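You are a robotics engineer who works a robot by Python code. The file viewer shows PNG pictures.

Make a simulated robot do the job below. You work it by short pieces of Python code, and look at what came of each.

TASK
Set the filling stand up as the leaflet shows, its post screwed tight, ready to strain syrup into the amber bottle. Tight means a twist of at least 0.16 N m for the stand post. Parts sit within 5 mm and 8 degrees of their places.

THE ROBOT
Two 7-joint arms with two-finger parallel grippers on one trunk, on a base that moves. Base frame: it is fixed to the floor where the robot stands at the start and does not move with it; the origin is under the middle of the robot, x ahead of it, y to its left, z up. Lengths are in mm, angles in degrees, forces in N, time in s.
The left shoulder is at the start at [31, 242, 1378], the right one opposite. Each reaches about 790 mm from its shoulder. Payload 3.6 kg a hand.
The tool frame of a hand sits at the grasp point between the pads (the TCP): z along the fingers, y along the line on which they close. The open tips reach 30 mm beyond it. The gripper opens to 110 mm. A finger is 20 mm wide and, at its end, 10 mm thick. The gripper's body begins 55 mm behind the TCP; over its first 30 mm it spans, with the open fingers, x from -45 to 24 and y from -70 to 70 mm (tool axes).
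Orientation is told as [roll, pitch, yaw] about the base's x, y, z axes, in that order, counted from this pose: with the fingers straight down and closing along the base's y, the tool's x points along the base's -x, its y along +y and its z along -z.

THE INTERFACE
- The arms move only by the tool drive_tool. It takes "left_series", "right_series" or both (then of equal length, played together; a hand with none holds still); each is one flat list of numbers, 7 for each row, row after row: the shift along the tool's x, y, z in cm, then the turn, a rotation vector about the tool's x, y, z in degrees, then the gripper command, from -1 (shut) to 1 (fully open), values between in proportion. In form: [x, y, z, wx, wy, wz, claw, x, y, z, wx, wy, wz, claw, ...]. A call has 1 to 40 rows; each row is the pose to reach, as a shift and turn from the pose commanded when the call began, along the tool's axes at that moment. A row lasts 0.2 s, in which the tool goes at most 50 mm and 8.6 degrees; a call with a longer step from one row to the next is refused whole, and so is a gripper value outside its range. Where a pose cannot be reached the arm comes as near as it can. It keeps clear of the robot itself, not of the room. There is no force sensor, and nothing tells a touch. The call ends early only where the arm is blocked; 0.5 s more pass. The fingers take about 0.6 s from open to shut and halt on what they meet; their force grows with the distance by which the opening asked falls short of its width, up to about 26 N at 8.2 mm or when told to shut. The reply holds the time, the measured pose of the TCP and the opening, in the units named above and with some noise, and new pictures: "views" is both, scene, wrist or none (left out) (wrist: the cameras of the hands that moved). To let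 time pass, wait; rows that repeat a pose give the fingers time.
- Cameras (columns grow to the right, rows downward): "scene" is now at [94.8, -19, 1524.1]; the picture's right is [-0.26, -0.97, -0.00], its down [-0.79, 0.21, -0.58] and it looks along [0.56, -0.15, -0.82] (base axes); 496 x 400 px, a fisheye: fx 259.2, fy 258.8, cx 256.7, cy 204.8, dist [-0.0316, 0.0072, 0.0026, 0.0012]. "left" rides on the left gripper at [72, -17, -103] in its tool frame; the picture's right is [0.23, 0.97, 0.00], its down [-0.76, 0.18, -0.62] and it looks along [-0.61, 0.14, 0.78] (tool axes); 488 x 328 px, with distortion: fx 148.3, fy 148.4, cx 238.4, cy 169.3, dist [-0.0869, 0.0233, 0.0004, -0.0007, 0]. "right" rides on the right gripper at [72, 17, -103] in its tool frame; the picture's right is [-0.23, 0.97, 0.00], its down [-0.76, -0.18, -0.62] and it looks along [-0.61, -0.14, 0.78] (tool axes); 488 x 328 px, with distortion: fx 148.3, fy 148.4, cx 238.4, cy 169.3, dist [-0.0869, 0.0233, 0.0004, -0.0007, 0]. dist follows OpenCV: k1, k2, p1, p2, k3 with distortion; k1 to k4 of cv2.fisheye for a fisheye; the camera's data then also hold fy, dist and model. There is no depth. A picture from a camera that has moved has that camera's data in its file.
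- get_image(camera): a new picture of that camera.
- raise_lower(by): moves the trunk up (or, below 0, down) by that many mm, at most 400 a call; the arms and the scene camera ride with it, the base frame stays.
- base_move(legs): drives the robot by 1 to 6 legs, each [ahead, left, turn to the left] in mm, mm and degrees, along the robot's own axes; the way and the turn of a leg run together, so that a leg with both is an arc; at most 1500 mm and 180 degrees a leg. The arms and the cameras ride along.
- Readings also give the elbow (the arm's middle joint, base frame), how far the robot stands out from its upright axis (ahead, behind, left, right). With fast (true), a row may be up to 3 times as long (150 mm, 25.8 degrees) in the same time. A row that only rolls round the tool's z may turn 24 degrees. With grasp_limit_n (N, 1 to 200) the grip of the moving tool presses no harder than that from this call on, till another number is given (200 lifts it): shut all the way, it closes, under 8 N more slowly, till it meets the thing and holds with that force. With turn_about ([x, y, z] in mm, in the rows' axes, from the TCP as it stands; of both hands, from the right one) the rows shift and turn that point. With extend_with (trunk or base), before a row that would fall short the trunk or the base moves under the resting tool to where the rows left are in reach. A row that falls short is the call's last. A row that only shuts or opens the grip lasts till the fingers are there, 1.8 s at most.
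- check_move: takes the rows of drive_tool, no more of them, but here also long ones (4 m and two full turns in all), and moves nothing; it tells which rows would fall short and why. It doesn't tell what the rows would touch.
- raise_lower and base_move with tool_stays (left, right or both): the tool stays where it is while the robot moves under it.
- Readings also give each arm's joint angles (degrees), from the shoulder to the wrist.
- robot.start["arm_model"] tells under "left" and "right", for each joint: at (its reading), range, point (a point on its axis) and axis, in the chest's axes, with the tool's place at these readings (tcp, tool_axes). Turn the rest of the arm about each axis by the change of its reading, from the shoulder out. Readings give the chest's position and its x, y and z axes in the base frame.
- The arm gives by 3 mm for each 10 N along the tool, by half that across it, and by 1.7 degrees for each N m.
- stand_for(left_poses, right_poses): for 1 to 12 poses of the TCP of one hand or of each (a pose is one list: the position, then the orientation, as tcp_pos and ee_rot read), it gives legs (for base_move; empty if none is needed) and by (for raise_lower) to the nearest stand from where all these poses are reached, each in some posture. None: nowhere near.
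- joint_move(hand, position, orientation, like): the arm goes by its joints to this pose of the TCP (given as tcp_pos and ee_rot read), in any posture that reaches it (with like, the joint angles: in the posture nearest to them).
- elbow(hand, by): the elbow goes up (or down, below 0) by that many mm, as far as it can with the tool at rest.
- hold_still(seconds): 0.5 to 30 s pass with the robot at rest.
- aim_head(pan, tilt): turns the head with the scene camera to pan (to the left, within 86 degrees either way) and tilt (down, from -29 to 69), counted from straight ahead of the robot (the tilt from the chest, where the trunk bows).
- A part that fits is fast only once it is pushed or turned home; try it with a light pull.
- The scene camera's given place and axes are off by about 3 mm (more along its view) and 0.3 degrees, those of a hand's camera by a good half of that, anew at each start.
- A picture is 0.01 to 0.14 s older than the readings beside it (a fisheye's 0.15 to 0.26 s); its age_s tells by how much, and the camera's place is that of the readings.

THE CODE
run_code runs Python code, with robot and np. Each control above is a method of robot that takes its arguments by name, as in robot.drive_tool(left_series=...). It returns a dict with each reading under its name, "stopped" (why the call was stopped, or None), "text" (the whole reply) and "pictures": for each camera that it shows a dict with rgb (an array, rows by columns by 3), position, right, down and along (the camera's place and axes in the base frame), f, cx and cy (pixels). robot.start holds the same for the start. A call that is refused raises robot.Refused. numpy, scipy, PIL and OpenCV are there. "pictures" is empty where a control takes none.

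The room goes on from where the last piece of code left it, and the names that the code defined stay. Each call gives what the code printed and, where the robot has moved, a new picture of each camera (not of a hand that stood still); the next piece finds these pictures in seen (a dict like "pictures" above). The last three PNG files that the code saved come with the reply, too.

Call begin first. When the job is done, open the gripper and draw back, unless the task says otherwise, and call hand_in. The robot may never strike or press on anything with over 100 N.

Request:
begin()

```text
The code runs in /workdir/runs/start0.
clock: 0.0
left_tcp_pos: [341.9, -64.8, 1136.6]
left_ee_rot: [0.0, 0.0, 0.1]
left_width: 110.1
left_joint angles: [77.1, 2.1, -84.9, 97.6, 116.2, -118.7, 134.3]
left_elbow: [331.8, 225.1, 1301.6]
right_tcp_pos: [371.5, -390.1, 1114.3]
right_ee_rot: [0.0, 0.0, 0.1]
right_width: 109.8
right_joint angles: [18.5, 47.4, -4.6, 113.4, 161.2, 163.9, 128.6]
right_elbow: [120.8, -470.3, 1181.3]
trunk travel left (down, up): [-492.0, 271.0]
robot x, y, heading: [-3.0, 0.1, -0.1]
stands out: [431.0, 282.0, 299.0, 546.0]
chest position: [10.5, 0.5, 1378.4]
chest axes: [[0.9995, 0.0, -0.0308], [0.0, 1.0, 0.0002], [0.0308, -0.0002, 0.9995]]
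head pan, tilt: [-14.9, 54.6]
at 0 s; pictures: scene, right, left
```

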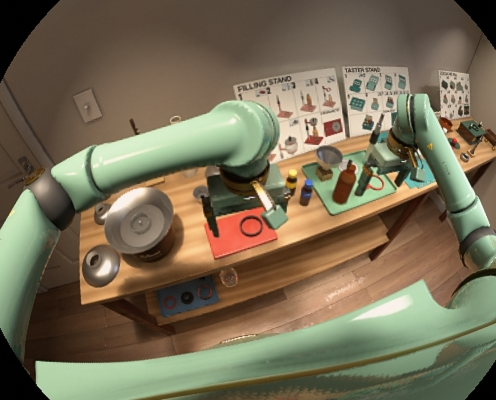

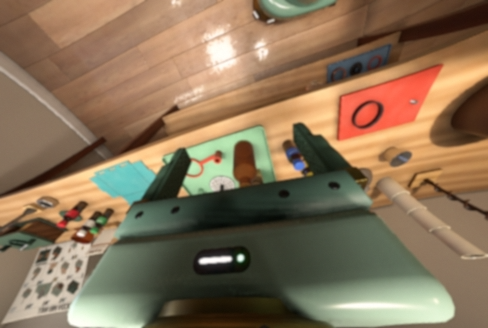

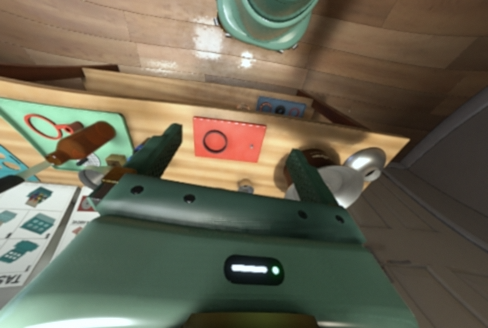

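```python
import cv2, numpy as np
from PIL import Image
print(robot.start.keys())
for k,v in robot.start['pictures'].items():
    print(k,{a:(b if a!='rgb' else b.shape) for a,b in v.items()})
print(robot.start['arm_model'])
def save(img,name,s=3,crop=None):
    if crop is not None:
        x0,y0,x1,y1=crop; img=img[y0:y1,x0:x1]
    im=cv2.resize(np.ascontiguousarray(img),None,fx=s,fy=s,interpolation=cv2.INTER_CUBIC)
    Image.fromarray(im).save(name)
save(robot.start['pictures']['scene']['rgb'],'a.png',3)
print([m for m in dir(robot) if not m.startswith('_')])
```

```text
dict_keys(['stopped', 'text', 'clock', 'left_tcp_pos', 'left_ee_rot', 'left_width', 'left_joint angles', 'left_elbow', 'right_tcp_pos', 'right_ee_rot', 'right_width', 'right_joint angles', 'right_elbow', 'trunk travel left (down, up)', 'robot x, y, heading', 'stands out', 'chest position', 'chest axes', 'head pan, tilt', 'pictures', 'arm_model'])
scene {'position': array([  94.8,  -19. , 1524.1]), 'right': array([-2.578e-01, -9.662e-01, -1.000e-04]), 'down': array([-0.7877,  0.2102, -0.5791]), 'along': array([ 0.5595, -0.1492, -0.8153]), 'f': 259.2, 'cx': 256.7, 'cy': 204.8, 'fy': 258.8, 'dist': array([-0.0316,  0.0072,  0.0026,  0.0012]), 'model': 'fisheye', 'age_s': 0.2, 'rgb': (400, 496, 3)}
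right {'position': array([ 297.9, -373.7, 1216. ]), 'right': array([0.2273, 0.9739, 0.0013]), 'down': array([ 0.7625, -0.1788,  0.6217]), 'along': array([ 0.6057, -0.1403, -0.7832]), 'f': 148.3, 'cx': 238.4, 'cy': 169.3, 'fy': 148.4, 'dist': array([-0.0869,  0.0233,  0.0004, -0.0007,  0.    ]), 'model': 'radial', 'age_s': 0.048, 'rgb': (328, 488, 3)}
left {'position': array([ 269.6,  -81.2, 1238.5]), 'right': array([-2.293e-01,  9.734e-01, -7.000e-04]), 'down': array([0.7618, 0.1799, 0.6223]), 'along': array([ 0.6059,  0.1421, -0.7828]), 'f': 148.3, 'cx': 238.4, 'cy': 169.3, 'fy': 148.4, 'dist': array([-0.0869,  0.0233,  0.0004, -0.0007,  0.    ]), 'model': 'radial', 'age_s': 0.036, 'rgb': (328, 488, 3)}
{'left': {'at': [77.13, 2.08, -84.87, 97.6, 116.21, -118.7, 134.26], 'range': [[-66.0, 170.0], [-23.0, 147.0], [-147.0, 147.0], [2.0, 144.0], [-164.0, 164.0], [-164.0, 164.0], [-172.0, 172.0]], 'point': [[19.5, 174.0, 0.2], [19.5, 242.0, 0.2], [110.7, 245.4, -20.6], [325.1, 224.3, -66.8], [346.6, 130.1, -63.0], [332.1, -64.0, -41.8], [333.8, -64.0, -96.8]], 'axis': [[0.0, -1.0, 0.0002], [0.2223, 0.0002, 0.975], [-0.9743, -0.0363, 0.2222], [-0.2183, -0.0895, -0.9718], [0.0742, 0.9914, -0.108], [-0.6354, 0.6044, 0.4806], [-0.0308, 0.0003, 0.9995]], 'slides': [False, False, False, False, False, False, False], 'tcp': [337.9, -64.1, -231.7], 'tool_axes': [[-0.9995, -0.0002, -0.0308], [-0.0002, 1.0, -0.0003], [0.0308, -0.0003, -0.9995]]}, 'right': {'at': [18.54, 47.44, -4.56, 113.41, 161.18, 163.87, 128.6], 'range': [[-66.0, 170.0], [-23.0, 147.0], [-147.0, 147.0], [2.0, 144.0], [-164.0, 164.0], [-164.0, 164.0], [-172.0, 172.0]], 'point': [[19.5, -173.4, 0.3], [19.5, -241.4, 0.3], [39.6, -310.4, -59.7], [114.7, -469.7, -192.1], [205.3, -457.3, -160.6], [361.7, -390.3, -63.6],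 [363.4, -390.3, -118.6]], 'axis': [[0.0, -1.0, 0.0002], [-0.948, -0.0001, -0.3184], [0.2153, -0.7367, -0.641], [-0.1585, -0.6741, 0.7215], [0.7988, 0.342, 0.495], [0.6915, 0.5407, -0.479], [0.0307, 0.0003, -0.9995]], 'slides': [False, False, False, False, False, False, False], 'tcp': [367.5, -390.3, -253.5], 'tool_axes': [[-0.9995, -0.0005, -0.0307], [-0.0005, 1.0, 0.0003], [0.0307, 0.0003, -0.9995]]}}
['Refused', 'start']
at 0 s; pictures: a.png
```

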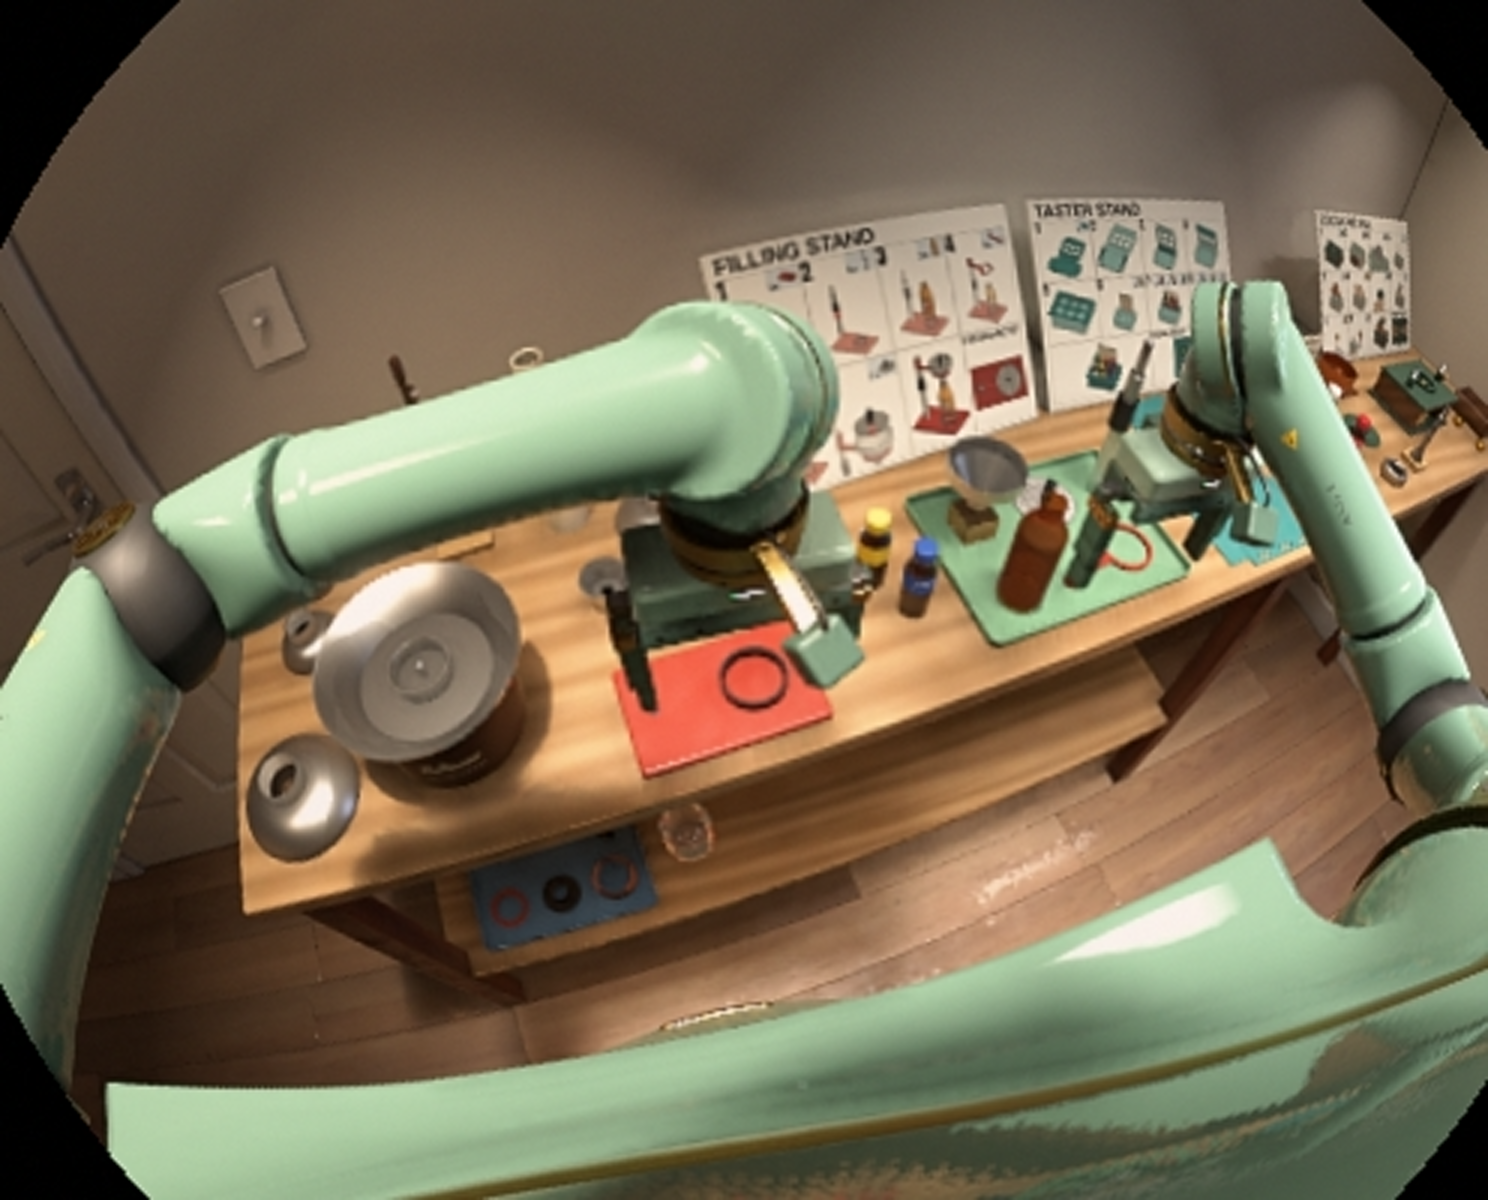

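```python
from scipy.spatial.transform import Rotation as Rot, Slerp
np.set_printoptions(precision=2,suppress=True,linewidth=150)
R0=np.diag([-1.,1,-1])
def rpy2R(r): return Rot.from_euler('xyz',r,degrees=True).as_matrix()@R0
def R2rpy(R): return Rot.from_matrix(R@R0.T).as_euler('xyz',degrees=True)
def camR(c): return np.array([c['right'],c['down'],c['along']]).T
def ray(c,uv):
    K=np.array([[c['f'],0,c['cx']],[0,c['fy'],c['cy']],[0,0,1.]])
    p=np.array(uv,float).reshape(-1,1,2)
    if c['model']=='fisheye':
        n=cv2.fisheye.undistortPoints(p,K,np.array(c['dist']))
    else:
        n=cv2.undistortPointsIter(p,K,np.array(c['dist']),None,None,(cv2.TERM_CRITERIA_COUNT|cv2.TERM_CRITERIA_EPS,100,1e-9))
    n=n.reshape(-1,2); d=np.c_[n,np.ones(len(n))]@camR(c).T
    d/=np.linalg.norm(d,axis=1)[:,None]
    return d[0] if np.ndim(uv)==1 else d
def proj(c,P):
    K=np.array([[c['f'],0,c['cx']],[0,c['fy'],c['cy']],[0,0,1.]])
    Q=(np.array(P,float).reshape(-1,3)-c['position'])@camR(c)
    if c['model']=='fisheye':
        r=np.hypot(Q[:,0],Q[:,1]);th=np.arctan2(r,Q[:,2]);k=c['dist']
        td=th*(1+k[0]*th**2+k[1]*th**4+k[2]*th**6+k[3]*th**8)
        uv=np.c_[c['f']*td*Q[:,0]/np.maximum(r,1e-9)+c['cx'],c['fy']*td*Q[:,1]/np.maximum(r,1e-9)+c['cy']]
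    else:
        uv=cv2.projectPoints(Q.reshape(-1,1,3),np.zeros(3),np.zeros(3),K,np.array(c['dist']))[0].reshape(-1,2)
    return uv[0] if np.ndim(P)==1 else uv
def onz(c,uv,z):
    d=ray(c,uv)
    if d.ndim==1: return c['position']+d*(z-c['position'][2])/d[2]
    return c['position']+d*((z-c['position'][2])/d[:,2])[:,None]
def tri(obs):
    A=np.zeros((3,3));b=np.zeros(3)
    for c,uv in obs:
        d=ray(c,uv);M=np.eye(3)-np.outer(d,d);A+=M;b+=M@c['position']
    P=np.linalg.solve(A,b)
    return P,[float(np.round(np.linalg.norm(proj(c,P)-uv),2)) for c,uv in obs]
S=robot.start['pictures']
print(tri([(S['scene'],(251.3,226)),(S['left'],(215,141)),(S['right'],(367,114))]))
print(tri([(S['scene'],(215,258)),(S['left'],(266,126)),(S['right'],(442,65))]))
print(tri([(S['scene'],(277,238)),(S['left'],(193,116)),(S['right'],(340,96))]))
for uv in [(235,85),(333,68),(345,139)]:
    print(uv,ray(S['scene'],uv))
```

```text
(array([ 466.04, -101.06,  881.1 ]), [0.61, 0.52, 0.64])
(array([398.25,  20.34, 871.67]), [0.49, 0.71, 0.75])
(array([ 416.13, -165.1 ,  867.11]), [0.44, 0.15, 0.55])
(235, 85) [ 0.87 -0.15 -0.47]
(333, 68) [ 0.78 -0.5  -0.38]
(345, 139) [ 0.62 -0.51 -0.6 ]
at 0 s; pictures: none, as the robot has not moved
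```

```python
ST={'last':robot.start}
CMD={}
CL={'left':1.,'right':1.}
def sync(r=None,hands=('left','right')):
    r=r or ST['last']
    for h in hands:
        CMD[h]=(np.array(r[h+'_tcp_pos'],float),rpy2R(r[h+'_ee_rot']))
sync()
def show(r,hands=('left','right')):
    for h in hands:
        if h+'_tcp_pos' in r: print(h,r[h+'_tcp_pos'],r[h+'_ee_rot'],'w',r[h+'_width'],'q',r.get(h+'_joint angles'),'el',r.get(h+'_elbow'))
    print('t',r.get('clock'),'stopped',r.get('stopped'))
def interp(p0,Ra,p1,Rb,v,w):
    ang=np.degrees(np.linalg.norm(Rot.from_matrix(Ra.T@Rb).as_rotvec()))
    n=max(1,int(np.ceil(max(np.linalg.norm(p1-p0)/v,ang/w)-1e-9)))
    rv=Rot.from_matrix(Ra.T@Rb).as_rotvec()
    return [(p0+(p1-p0)*i/n,Ra@Rot.from_rotvec(rv*i/n).as_matrix()) for i in range(1,n+1)]
def rows(h,poses,claws):
    p0,Ra=CMD[h];out=[]
    for (p,R),c in zip(poses,claws):
        out+=list(Ra.T@(p-p0)/10)+list(np.degrees(Rot.from_matrix(Ra.T@R).as_rotvec()))+[float(c)]
    return [float(x) for x in out]
def play(h,poses,claws=None,views='none',**kw):
    if claws is None: claws=[CL[h]]*len(poses)
    r=None
    for i in range(0,len(poses),40):
        ps=poses[i:i+40];cs=claws[i:i+40]
        a={h+'_series':rows(h,ps,cs)}
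        if views!='none': a['views']=views
        r=robot.drive_tool(**a,**kw)
        ST['last']=r; CL[h]=cs[-1]
        CMD[h]=ps[-1]
        err=np.linalg.norm(np.array(r[h+'_tcp_pos'])-ps[-1][0])
        if r['stopped'] or err>12:
            print('!!',r['stopped'],'err',err, r['text'][:400]); sync(r,(h,)); break
    return r
def asR(R):
    R=np.array(R,float)
    return rpy2R(R) if R.shape==(3,) else R
def path(h,wps,v=35,w=7):
    p,R=CMD[h];out=[]
    for (p1,R1) in wps:
        p1=p if p1 is None else np.array(p1,float);R1=R if R1 is None else asR(R1)
        out+=interp(p,R,p1,R1,v,w);p,R=p1,R1
    return out
def move(h,p=None,R=None,v=35,w=7,**kw):
    return play(h,path(h,[(p,R)],v,w),**kw)
def chk(h,wps):
    ps=[];p,R=CMD[h]
    ps=path(h,wps,100,20)[:40]
    r=robot.check_move(**{h+'_series':rows(h,ps,[CL[h]]*len(ps))})
    print(r['text']);return r
def grip(h,width=None,claw=None,n=2,**kw):
    c=claw if claw is not None else width/55-1
    return play(h,[CMD[h]]*n,[c]*n,**kw)
def pic(cam):
    return robot.get_image(camera=cam)['pictures'][cam]
chk('left',[((300,-20,1200),None),((300,330,1230),None)])
```

```text
every row is in reach
at 0 s; pictures: scene
```

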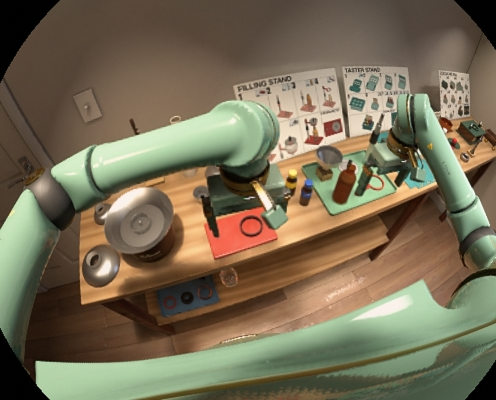

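```python
print(tri([(S['scene'],(139,220)),(S['left'],(324,186))]))
r=play('left',path('left',[((310,-50,1230),None),((290,300,1250),None)]));show(r)
r=robot.aim_head(pan=-20,tilt=42);ST['last']=r
c=pic('scene');save(c['rgb'],'a.png',3)
```

```text
(array([487.88, 196.45, 978.61]), [4.32, 4.38])
left [291.6, 299.3, 1249.1] [0.0, 0.0, 0.1] w 110.1 q [88.6, 75.5, -71.1, 137.3, 145.8, -126.3, 107.4] el [134.2, 536.2, 1377.2]
right [371.5, -390.4, 1114.1] [0.1, 0.1, 0.1] w 109.8 q [19.0, 48.1, -4.8, 113.8, 161.5, 164.6, 128.6] el [120.3, -470.3, 1180.2]
t 3.5 stopped None
at 5 s; pictures: scene, left, a.png
```

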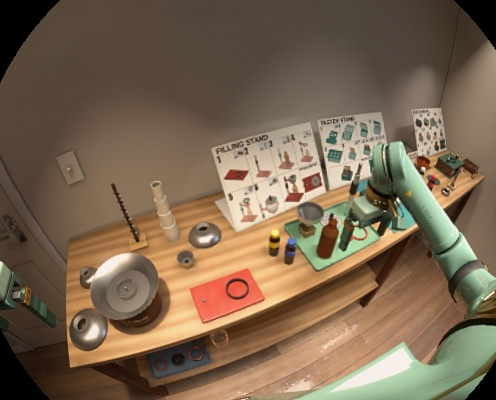

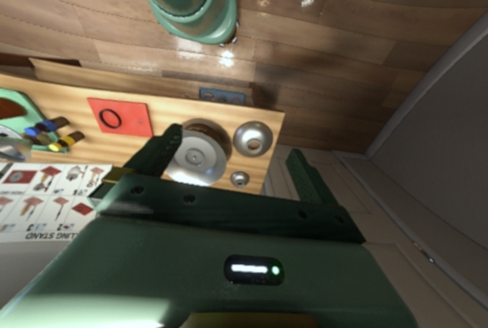

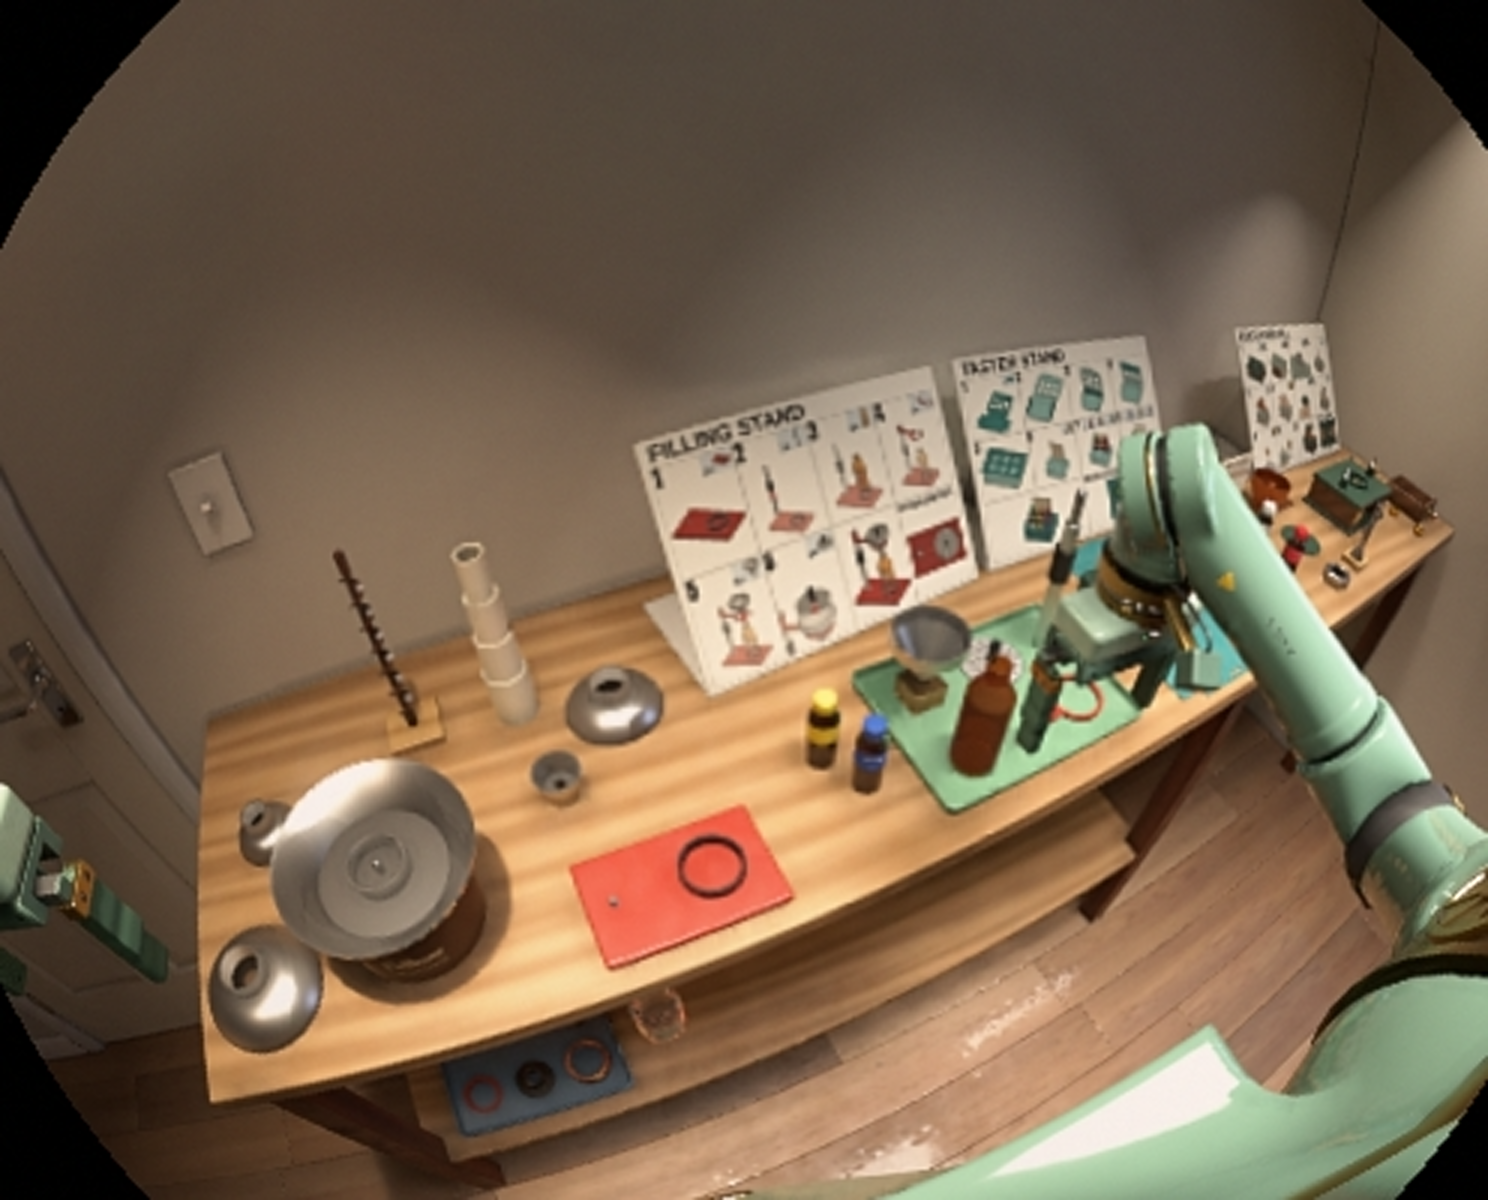

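```python
sc1=c
r=play('right',path('right',[((330,-390,1200),None),((200,-560,1230),None)]));show(r)
r=robot.aim_head(pan=-35,tilt=45);ST['last']=r
sc2=pic('scene');save(sc2['rgb'],'a.png',6,(130,80,380,280))
```

```text
!! None err 261.6641549773297 clock: 5.1
left_tcp_pos: [290.9, 301.2, 1247.9]
left_ee_rot: [0.0, 0.0, 0.1]
left_width: 110.1
left_joint angles: [88.6, 75.5, -71.2, 137.3, 145.8, -126.3, 107.5]
left_elbow: [136.1, 535.2, 1375.0]
right_tcp_pos: [366.8, -391.7, 1119.0]
right_ee_rot: [-0.1, -0.4, -0.1]
right_width: 109.8
right_joint angles: [18.6, 49.2, -4.1, 115.3, 162.4, 165.0, 129.2]
right_elbow: [118.1, -477.2, 1184.7]
right h
left [290.9, 301.2, 1247.9] [0.0, 0.0, 0.1] w 110.1 q [88.6, 75.5, -71.2, 137.3, 145.8, -126.3, 107.5] el [136.1, 535.2, 1375.0]
right [366.8, -391.7, 1119.0] [-0.1, -0.4, -0.1] w 109.8 q [18.6, 49.2, -4.1, 115.3, 162.4, 165.0, 129.2] el [118.1, -477.2, 1184.7]
t 5.1 stopped None
at 6 s; pictures: scene, right, a.png
```

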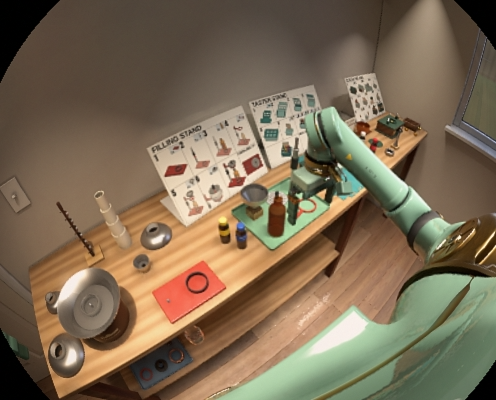

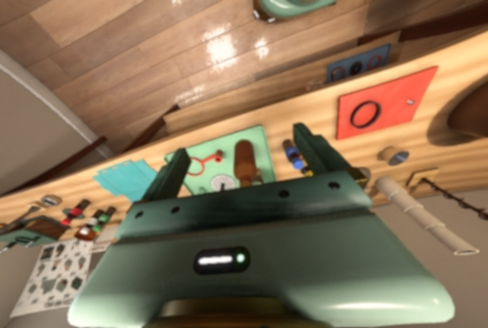

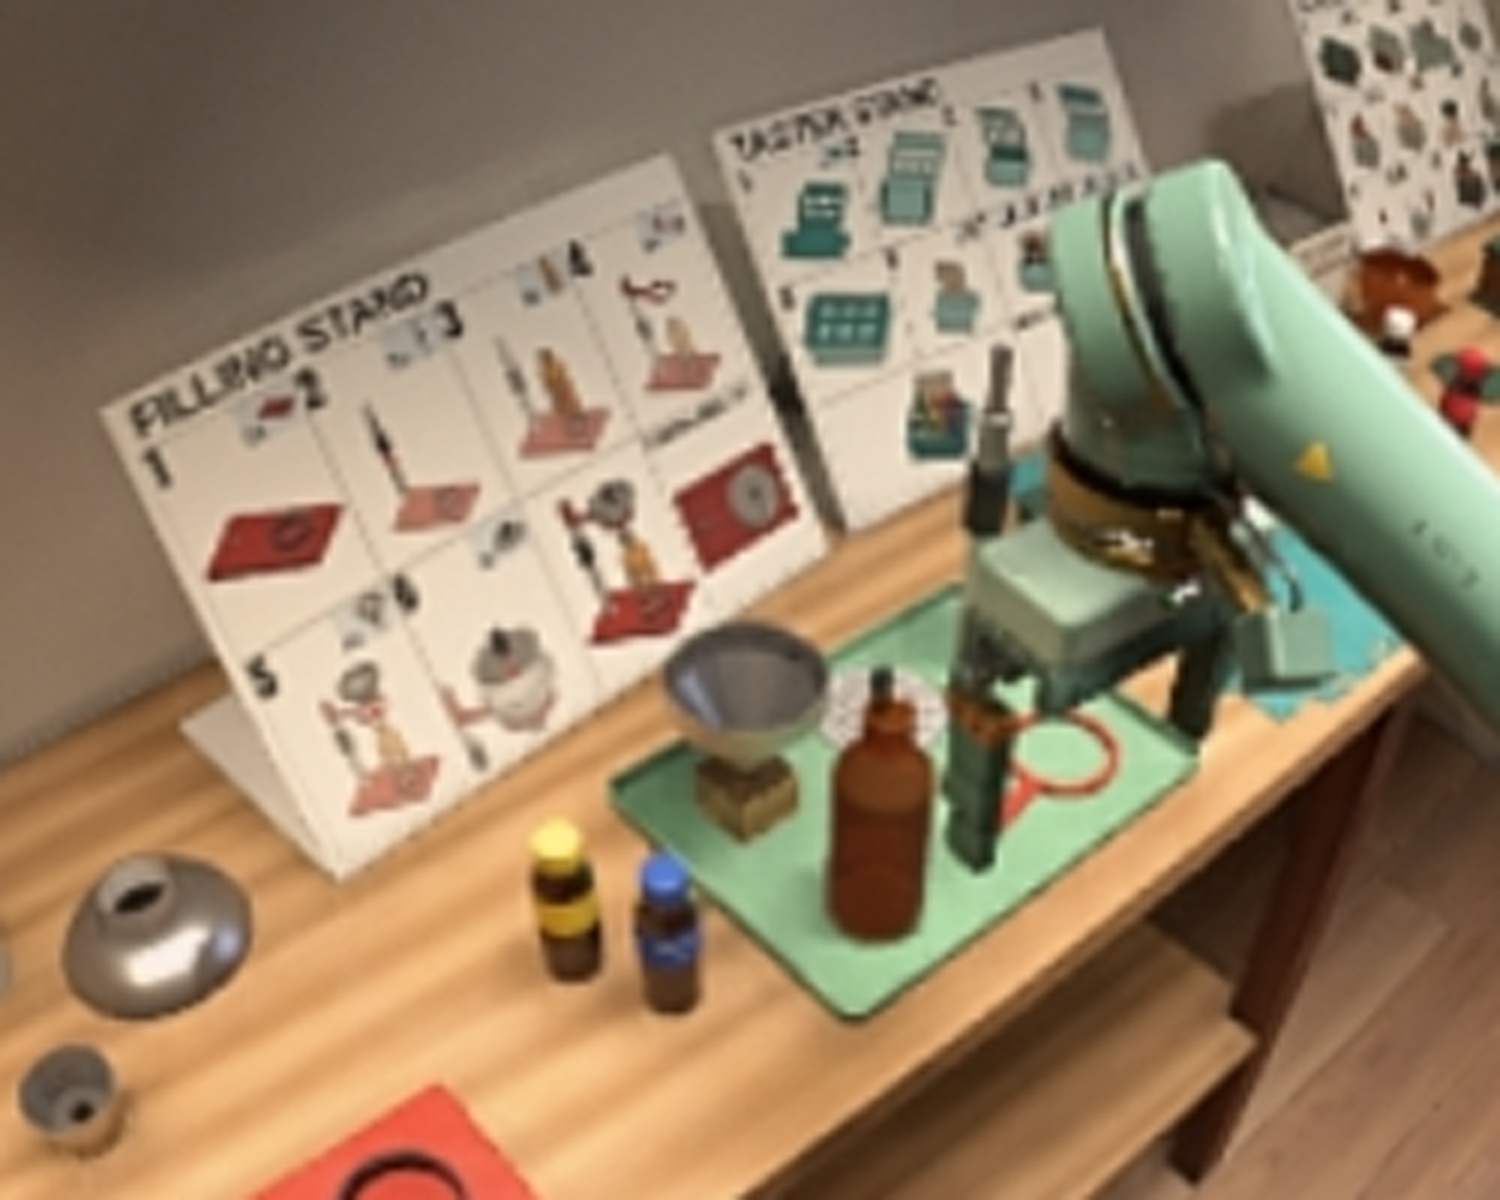

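```python
r=robot.check_move(right_series=rows('right',path('right',[((330,-390,1200),None)],100,20),[1]));print(r['text']); print(r.keys())
AM=robot.start['arm_model']
def fkc(h,q):
    m=AM[h];R=np.eye(3);t=np.zeros(3);pts=[]
    for i in range(7):
        a=np.array(m['axis'][i]);a=a/np.linalg.norm(a);p=np.array(m['point'][i])
        pts.append(R@p+t)
        Ri=Rot.from_rotvec(a*np.radians(q[i]-m['at'][i])).as_matrix()
        t=t+R@(p-Ri@p);R=R@Ri
    return R@np.array(m['tcp'])+t,R@np.array(m['tool_axes']).T,np.array(pts)
def chest(r=None):
    r=r or ST['last'];return np.array(r['chest position']),np.array(r['chest axes']).T
def fk(h,q,ch=None):
    cp,cR=ch or chest();p,R,pts=fkc(h,q)
    return cp+cR@p,cR@R,pts@cR.T+cp
for h in ('left','right'):
    p,R,pts=fk(h,ST['last'][h+'_joint angles']);print(p,R2rpy(R),ST['last'][h+'_tcp_pos'],ST['last'][h+'_ee_rot']);print(pts)
print(ST['last']['text'])
```

```text
right hand would fall short: row 1 (row 1: joint 5, 6 at its end (1 is at the shoulder); short by 89.0 mm and 0.0 degrees; another posture of the arm reaches the last pose; with extend_with the robot looks for a place from which the rows are in reach)
dict_keys(['stopped', 'text', 'right hand would fall short', 'pictures'])
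[ 291.41  300.03 1247.75] [-0.02  0.04  0.09] [291.2, 301.2, 1247.8] [0.0, 0.0, 0.1]
[[  32.1   174.1  1372.97]
 [  32.09  242.1  1372.97]
 [  55.49  332.72 1371.63]
 [ 137.28  537.26 1376.41]
 [ 203.63  470.89 1399.74]
 [ 291.59  300.15 1437.74]
 [ 291.56  300.14 1382.71]]
[ 367.4  -390.37 1119.83] [-0.15 -0.44 -0.02] [366.9, -391.4, 1118.8] [-0.1, -0.3, -0.1]
[[  32.1  -173.3  1373.07]
 [  32.1  -241.3  1373.07]
 [  49.77 -312.32 1314.68]
 [ 119.4  -476.47 1185.25]
 [ 209.98 -461.94 1215.9 ]
 [ 365.98 -389.81 1309.81]
 [ 366.41 -389.97 1254.79]]
clock: 6.3
left_tcp_pos: [291.2, 301.2, 1247.8]
left_ee_rot: [0.0, 0.0, 0.1]
left_width: 110.1
left_joint angles: [88.6, 75.5, -71.2, 137.3, 145.8, -126.3, 107.5]
left_elbow: [136.1, 535.2, 1375.0]
right_tcp_pos: [366.9, -391.4, 1118.8]
right_ee_rot: [-0.1, -0.3, -0.1]
right_width: 109.8
right_joint angles: [18.7, 49.3, -4.3, 115.3, 162.5, 165.0, 129.4]
right_elbow: [118.1, -477.2, 1184.7]
trunk travel left (down, up): [-488.0, 275.0]
robot x, y, heading: [-3.0, 0.1, -0.1]
stands out: [425.0, 282.0, 603.0, 553.0]
chest position: [12.6, 0.1, 1373.4]
chest axes: [[0.9995, 0.0, -0.0322], [0.0, 1.0, 0.0], [0.0322, 0.0, 0.9995]]
head pan, tilt: [-35.0, 45.0]
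at 6 s; pictures: scene
```

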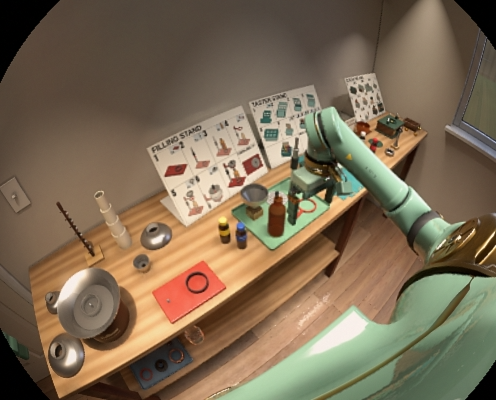

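```python
def do(r):
    ST['last']=r;sync(r);show(r);return r
r=do(robot.elbow(hand='right',by=120))
r=do(robot.raise_lower(by=120))
chk('right',[((250,-580,1260),None)])
for uv in [(186.7,226.7),(268,171.7)]: print(onz(sc2,uv,860))
```

```text
left [291.2, 301.2, 1247.8] [0.0, 0.0, 0.1] w 110.1 q [88.6, 75.5, -71.2, 137.3, 145.8, -126.3, 107.5] el [136.1, 535.2, 1375.0]
right [366.9, -391.3, 1118.8] [-0.1, -0.3, -0.1] w 109.8 q [18.7, 49.3, -4.3, 115.3, 162.5, 165.0, 129.4] el [118.1, -477.2, 1184.7]
t 6.7 stopped None
left [292.4, 300.0, 1369.2] [0.0, 0.1, 0.1] w 110.1 q [90.8, 74.7, -75.5, 135.3, 144.6, -125.0, 105.4] el [133.0, 533.9, 1504.7]
right [368.5, -390.5, 1240.1] [-0.1, -0.3, -0.1] w 109.8 q [19.9, 48.9, -6.3, 112.9, 163.2, 163.7, 129.9] el [117.9, -473.7, 1305.4]
t 8.7 stopped None
right hand would fall short: row 1, 2 (row 1: joint 5, 6 at its end (1 is at the shoulder); short by 25.0 mm and 0.0 degrees; another posture of the arm reaches the last pose; with extend_with the robot looks for a place from which the rows are in reach)
[ 694.21 -171.25  860.  ]
[ 778.44 -585.94  860.  ]
at 9 s; pictures: scene, right, left
```

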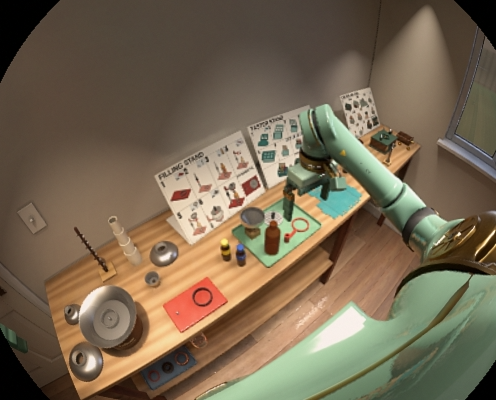

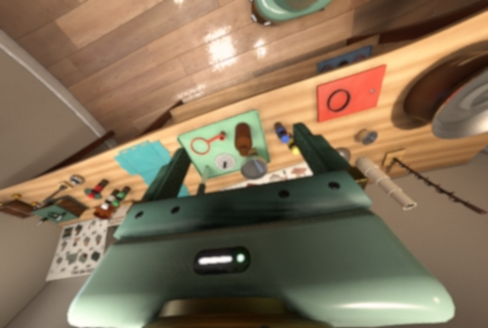

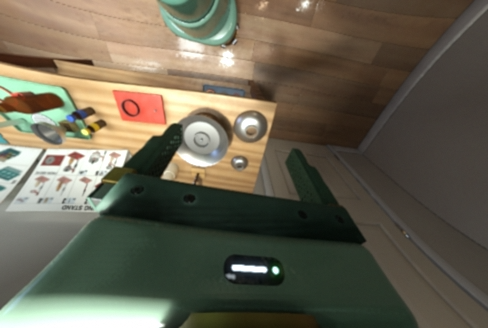

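```python
from scipy.optimize import least_squares
def lim(h): return np.array(AM[h]['range'])
_AX={h:np.array(AM[h]['axis'])/np.linalg.norm(AM[h]['axis'],axis=1)[:,None] for h in AM}
_K={h:[np.array([[0,-a[2],a[1]],[a[2],0,-a[0]],[-a[1],a[0],0]]) for a in _AX[h]] for h in AM}
_P={h:np.array(AM[h]['point']) for h in AM}
def fkj(h,q):
    m=AM[h];R=np.eye(3);t=np.zeros(3);pts=np.zeros((7,3));ax=np.zeros((7,3))
    for i in range(7):
        p=_P[h][i];pts[i]=R@p+t;ax[i]=R@_AX[h][i]
        th=np.radians(q[i]-m['at'][i]);K=_K[h][i]
        Ri=np.eye(3)+np.sin(th)*K+(1-np.cos(th))*K@K
        t=t+R@(p-Ri@p);R=R@Ri
    p=R@np.array(m['tcp'])+t
    J=np.vstack([np.cross(ax,p-pts).T,ax.T*200])
    return p,R@np.array(m['tool_axes']).T,pts,J
def ik(h,p,R,q0,ch=None,it=80,center=0.15):
    cp,cR=ch or chest();pc=cR.T@(np.array(p,float)-cp);Rc=cR.T@asR(R)
    q=np.array(q0,float);L=lim(h);mid=L.mean(1);half=(L[:,1]-L[:,0])/2
    for k in range(it):
        pp,RR,pts,J=fkj(h,q)
        e=np.r_[pc-pp,200*Rot.from_matrix(Rc@RR.T).as_rotvec()]
        Jp=J.T@np.linalg.inv(J@J.T+25*np.eye(6))
        u=(q-mid)/half;g=-center*u**5
        if k>it-8:g*=0
        dq=Jp@e+(np.eye(7)-np.linalg.pinv(J)@J)@g
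        m=np.abs(dq).max()
        if m>0.3:dq*=0.3/m
        q=np.clip(q+np.degrees(dq),L[:,0],L[:,1])
    pp,RR,pts,J=fkj(h,q)
    e=np.r_[pc-pp,200*Rot.from_matrix(Rc@RR.T).as_rotvec()]
    return q,np.linalg.norm(e),np.minimum(q-L[:,0],L[:,1]-q).min(),cp+cR@pts[3]
def postures(h,p,R,n=16,ch=None,seed=0,pr=True):
    rg=np.random.default_rng(seed);L=lim(h);out=[]
    for i in range(n):
        q0=L[:,0]+(L[:,1]-L[:,0])*rg.uniform(.15,.85,7)
        q,e,m,el=ik(h,p,R,q0,ch)
        if e<2 and not any(np.abs(q-o[0]).max()<25 for o in out): out.append((q,m,el))
    out.sort(key=lambda o:-o[1])
    if pr:
        for q,m,el in out: print(np.round(q),round(m),np.round(el))
    return out
import time
t=time.time()
postures('right',(368,-390,1240),(0,0,0));print(time.time()-t)
print();postures('right',(450,-390,1240),(0,-50,0));
```

```text
[  57.   75.  -64.  113.  114. -106.   70.] 31 [ 118. -536. 1446.]
[-44. 121.  18. 113. 118. -63.  53.] 22 [ 159. -505. 1594.]
[ -42.  125.   13.  113.  -91.   58. -161.] 11 [ 167. -494. 1611.]
[110. -21. 126. 113. -80. -68. -64.] 2 [ 309. -150. 1581.]
[  93.   76. -105.  113. -122.   93. -171.] 1 [ 126. -537. 1491.]
[  34.   68.  -34.  113. -148.  121.  172.] 0 [ 114. -525. 1399.]
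0.6363334655761719

[  3.  21.  17. 121.  55. -93.  25.] 23 [  61. -363. 1208.]
[ 53.  83. -77. 121.  37. -49.  82.] 23 [  81. -547. 1458.]
[101. -20. 129. 121.  -2. -90. -97.] 3 [ 321. -156. 1531.]
at 9 s; pictures: none, as the robot has not moved
```

```python
r=do(robot.raise_lower(by=100))
o=postures('right',(330,-480,1340),(0,0,0))
q,e,m,el=ik('right',(330,-480,1340),(0,0,0),[57,75,-64,113,114,-106,70]);print(q,e,m)
r=do(robot.joint_move(hand='right',position=[330,-480,1340],orientation=[0,0,0],like=[float(x) for x in q]))
```

```text
left [291.1, 301.1, 1468.2] [0.0, 0.0, 0.1] w 110.1 q [92.3, 74.6, -77.7, 134.9, 144.1, -124.1, 104.6] el [128.8, 535.8, 1599.4]
right [367.9, -391.5, 1342.0] [-0.1, -0.3, -0.1] w 109.8 q [20.0, 48.7, -6.6, 112.5, 162.9, 163.8, 129.7] el [117.3, -473.8, 1407.8]
t 10.5 stopped None
[   5.   85.  -13.  109.  114. -101.   52.] 35 [  52. -552. 1564.]
[ 37.  88. -48. 109. 114. -96.  50.] 35 [  55. -553. 1581.]
[ 63.  89. -74. 109. 114. -95.  49.] 35 [  55. -553. 1585.]
[ 98. -11. 110. 109. -68. -83. -72.] 12 [ 330. -208. 1628.]
[  -1.   80.   -3.  109. -136.  109.  164.] 8 [  49. -548. 1536.]
[ 48.14  88.56 -59.23 109.19 114.29 -95.62  49.65] 3.4947855910091076e-13 34.812936947558825
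left [290.4, 300.5, 1469.6] [0.0, 0.0, 0.1] w 110.1 q [90.0, 74.8, -76.9, 135.3, 142.2, -123.1, 104.0] el [127.9, 536.6, 1609.5]
right [330.4, -480.4, 1339.7] [-0.2, -0.1, 0.1] w 109.8 q [23.5, 87.4, -34.9, 108.9, 112.7, -95.9, 49.7] el [54.6, -551.9, 1582.1]
t 16.0 stopped None
at 16 s; pictures: scene, right, left
```

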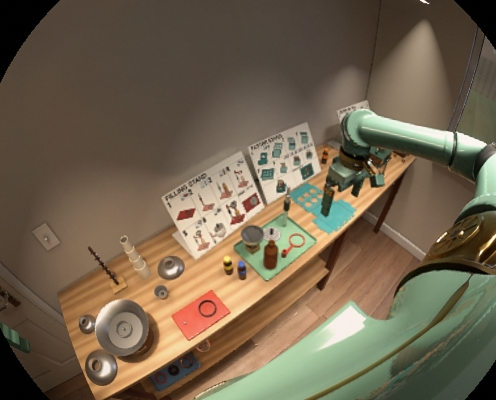

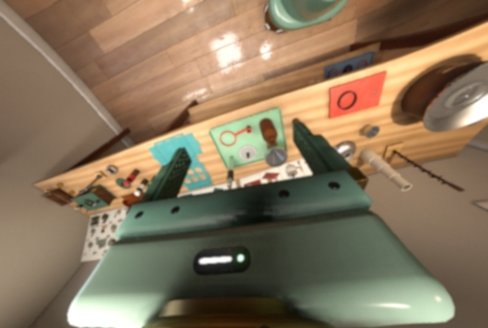

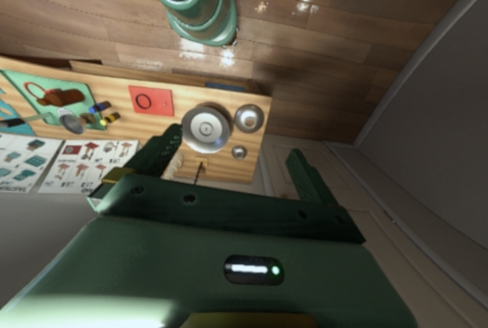

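```python
from PIL import ImageDraw
def savegrid(img,name,crop,s=8,step=10,marks=None):
    x0,y0,x1,y1=crop
    im=cv2.resize(np.ascontiguousarray(img[y0:y1,x0:x1]),None,fx=s,fy=s,interpolation=cv2.INTER_CUBIC)
    I=Image.fromarray(im);d=ImageDraw.Draw(I)
    for x in range((x0//step+1)*step,x1,step):
        X=(x-x0+.5)*s;d.line([(X,0),(X,8)],fill=(255,255,0));d.text((X+2,8),str(x),fill=(255,255,0))
    for y in range((y0//step+1)*step,y1,step):
        Y=(y-y0+.5)*s;d.line([(0,Y),(8,Y)],fill=(255,255,0));d.text((10,Y-4),str(y),fill=(255,255,0))
    if marks is not None:
        for u,v in marks:
            X=(u-x0+.5)*s;Y=(v-y0+.5)*s;d.ellipse([X-1.5,Y-1.5,X+1.5,Y+1.5],fill=(0,255,255))
    I.save(name)
def U(X,Y,crop,s): return (crop[0]+(X+.5)/s-.5,crop[1]+(Y+.5)/s-.5)
sc3=pic('scene');rc3=pic('right')
savegrid(sc3['rgb'],'a.png',(150,130,340,300),6)
savegrid(rc3['rgb'],'b.png',(190,90,320,200),9)
```

```text
at 16 s; pictures: a.png, b.png
```

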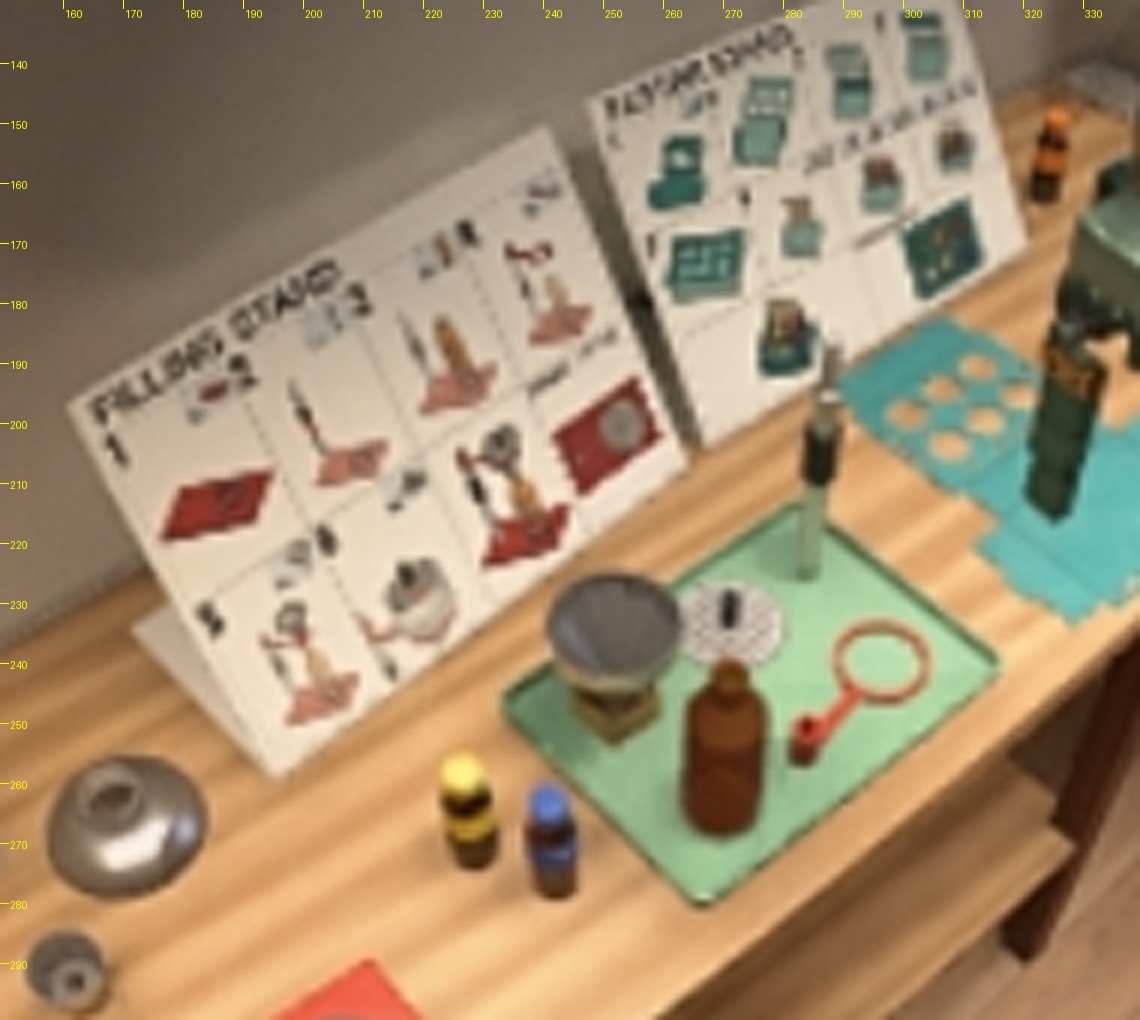

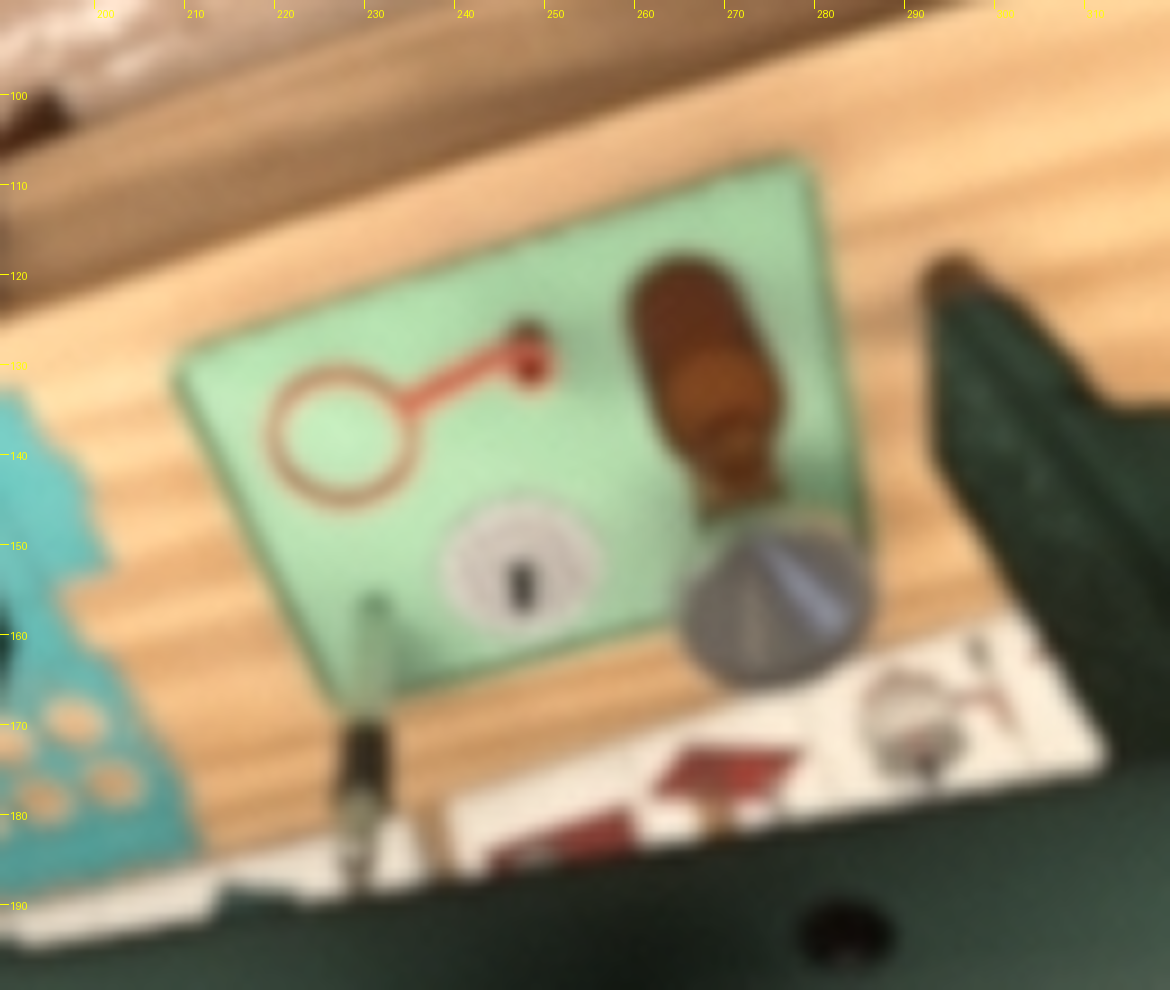

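```python
A2=lambda X,Y:U(X,Y,(130,80),6)
A3=lambda X,Y:U(X,Y,(150,130),6)
B3=lambda X,Y:U(X,Y,(190,90),9)
print('leaf TL',tri([(sc2,A2(100,410)),(sc3,A3(66,407))]))
print('leaf TR',tri([(sc2,A2(668,152)),(sc3,A3(547,124))]))
print('leaf BL',tri([(sc2,A2(340,880)),(sc3,A3(276,778)),(rc3,B3(1020,608))]))
print('leaf BR',tri([(sc2,A2(828,550)),(sc3,A3(690,467)),(rc3,B3(448,797))]))
print('post top',tri([(sc2,A2(1001,350)),(sc3,A3(833,345))]))
print('post bot',tri([(sc3,A3(806,574)),(rc3,B3(376,608))]),onz(sc3,A3(806,574),863))
print('funnel',tri([(sc2,A2(746,678)),(sc3,A3(614,625)),(rc3,B3(778,605))]))
print('bottle top',tri([(sc2,A2(890,712)),(sc3,A3(731,672)),(rc3,B3(738,455))]))
print('ring',tri([(sc2,A2(1063,752)),(sc3,A3(881,661)),(rc3,B3(342,436))]))
print('sleeve',tri([(sc3,A3(808,727)),(rc3,B3(531,370))]))
print('knob',tri([(sc2,A2(882,673)),(sc3,A3(730,596)),(rc3,B3(523,602))]))
print('tray',tri([(sc3,A3(703,905)),(rc3,B3(805,155))]),tri([(sc3,A3(1000,660)),(rc3,B3(172,368))]))
```

```text
leaf TL (array([ 835.15, -137.61, 1127.69]), [0.2, 0.17])
leaf TR (array([ 923.22, -551.78, 1125.64]), [0.05, 0.05])
leaf BL (array([ 816.77, -195.27,  712.03]), [2.37, 3.09, 1.02])
leaf BR (array([ 768.91, -578.09,  869.23]), [0.59, 0.41, 0.87])
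post top (array([ 625.94, -581.33, 1102.61]), [0.01, 0.01])
post bot (array([ 629.93, -585.57,  866.05]), [0.27, 0.27]) [ 633.29 -587.89  863.  ]
funnel (array([ 603.95, -394.57,  967.89]), [0.4, 0.56, 0.87])
bottle top (array([ 502.38, -410.41, 1014.04]), [0.32, 0.73, 1.12])
ring (array([ 528.64, -574.93,  871.86]), [0.23, 0.57, 0.42])
sleeve (array([ 502.3 , -480.95,  899.92]), [0.21, 0.22])
knob (array([ 623.17, -507.37,  899.77]), [0.19, 0.57, 0.71])
tray (array([ 444.88, -352.02,  872.04]), [0.2, 0.21]) (array([ 471.54, -636.82,  886.43]), [0.31, 0.34])
at 16 s; pictures: none, as the robot has not moved
```

```python
A1=lambda X,Y:U(X,Y,(0,0),3)
for XY in [(212,1100),(640,988),(1000,830),(1250,690),(1452,535)]: print(onz(sc1,A1(*XY),863))
print(ST['last']['text'])
lc3=pic('left')
savegrid(lc3['rgb'],'a.png',(100,0,320,200),5)
```

```text
[333.42 461.41 863.  ]
[373.82  -1.43 863.  ]
[ 410.5 -393.4  863. ]
[ 442.69 -838.39  863.  ]
[  539.07 -1784.17   863.  ]
clock: 16.0
left_tcp_pos: [290.4, 300.5, 1469.6]
left_ee_rot: [0.0, 0.0, 0.1]
left_width: 110.1
left_joint angles: [90.0, 74.8, -76.9, 135.3, 142.2, -123.1, 104.0]
left_elbow: [127.9, 536.6, 1609.5]
right_tcp_pos: [330.4, -480.4, 1339.7]
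right_ee_rot: [-0.2, -0.1, 0.1]
right_width: 109.8
right_joint angles: [23.5, 87.4, -34.9, 108.9, 112.7, -95.9, 49.7]
right_elbow: [54.6, -551.9, 1582.1]
trunk travel left (down, up): [-708.0, 55.0]
robot x, y, heading: [-3.0, 0.1, -0.1]
stands out: [389.0, 282.0, 602.0, 614.0]
chest position: [0.7, -0.3, 1601.1]
chest axes: [[1.0, 0.0, -0.001], [0.0, 1.0, 0.0], [0.001, 0.0, 1.0]]
head pan, tilt: [-35.0, 45.0]
at 16 s; pictures: a.png
```

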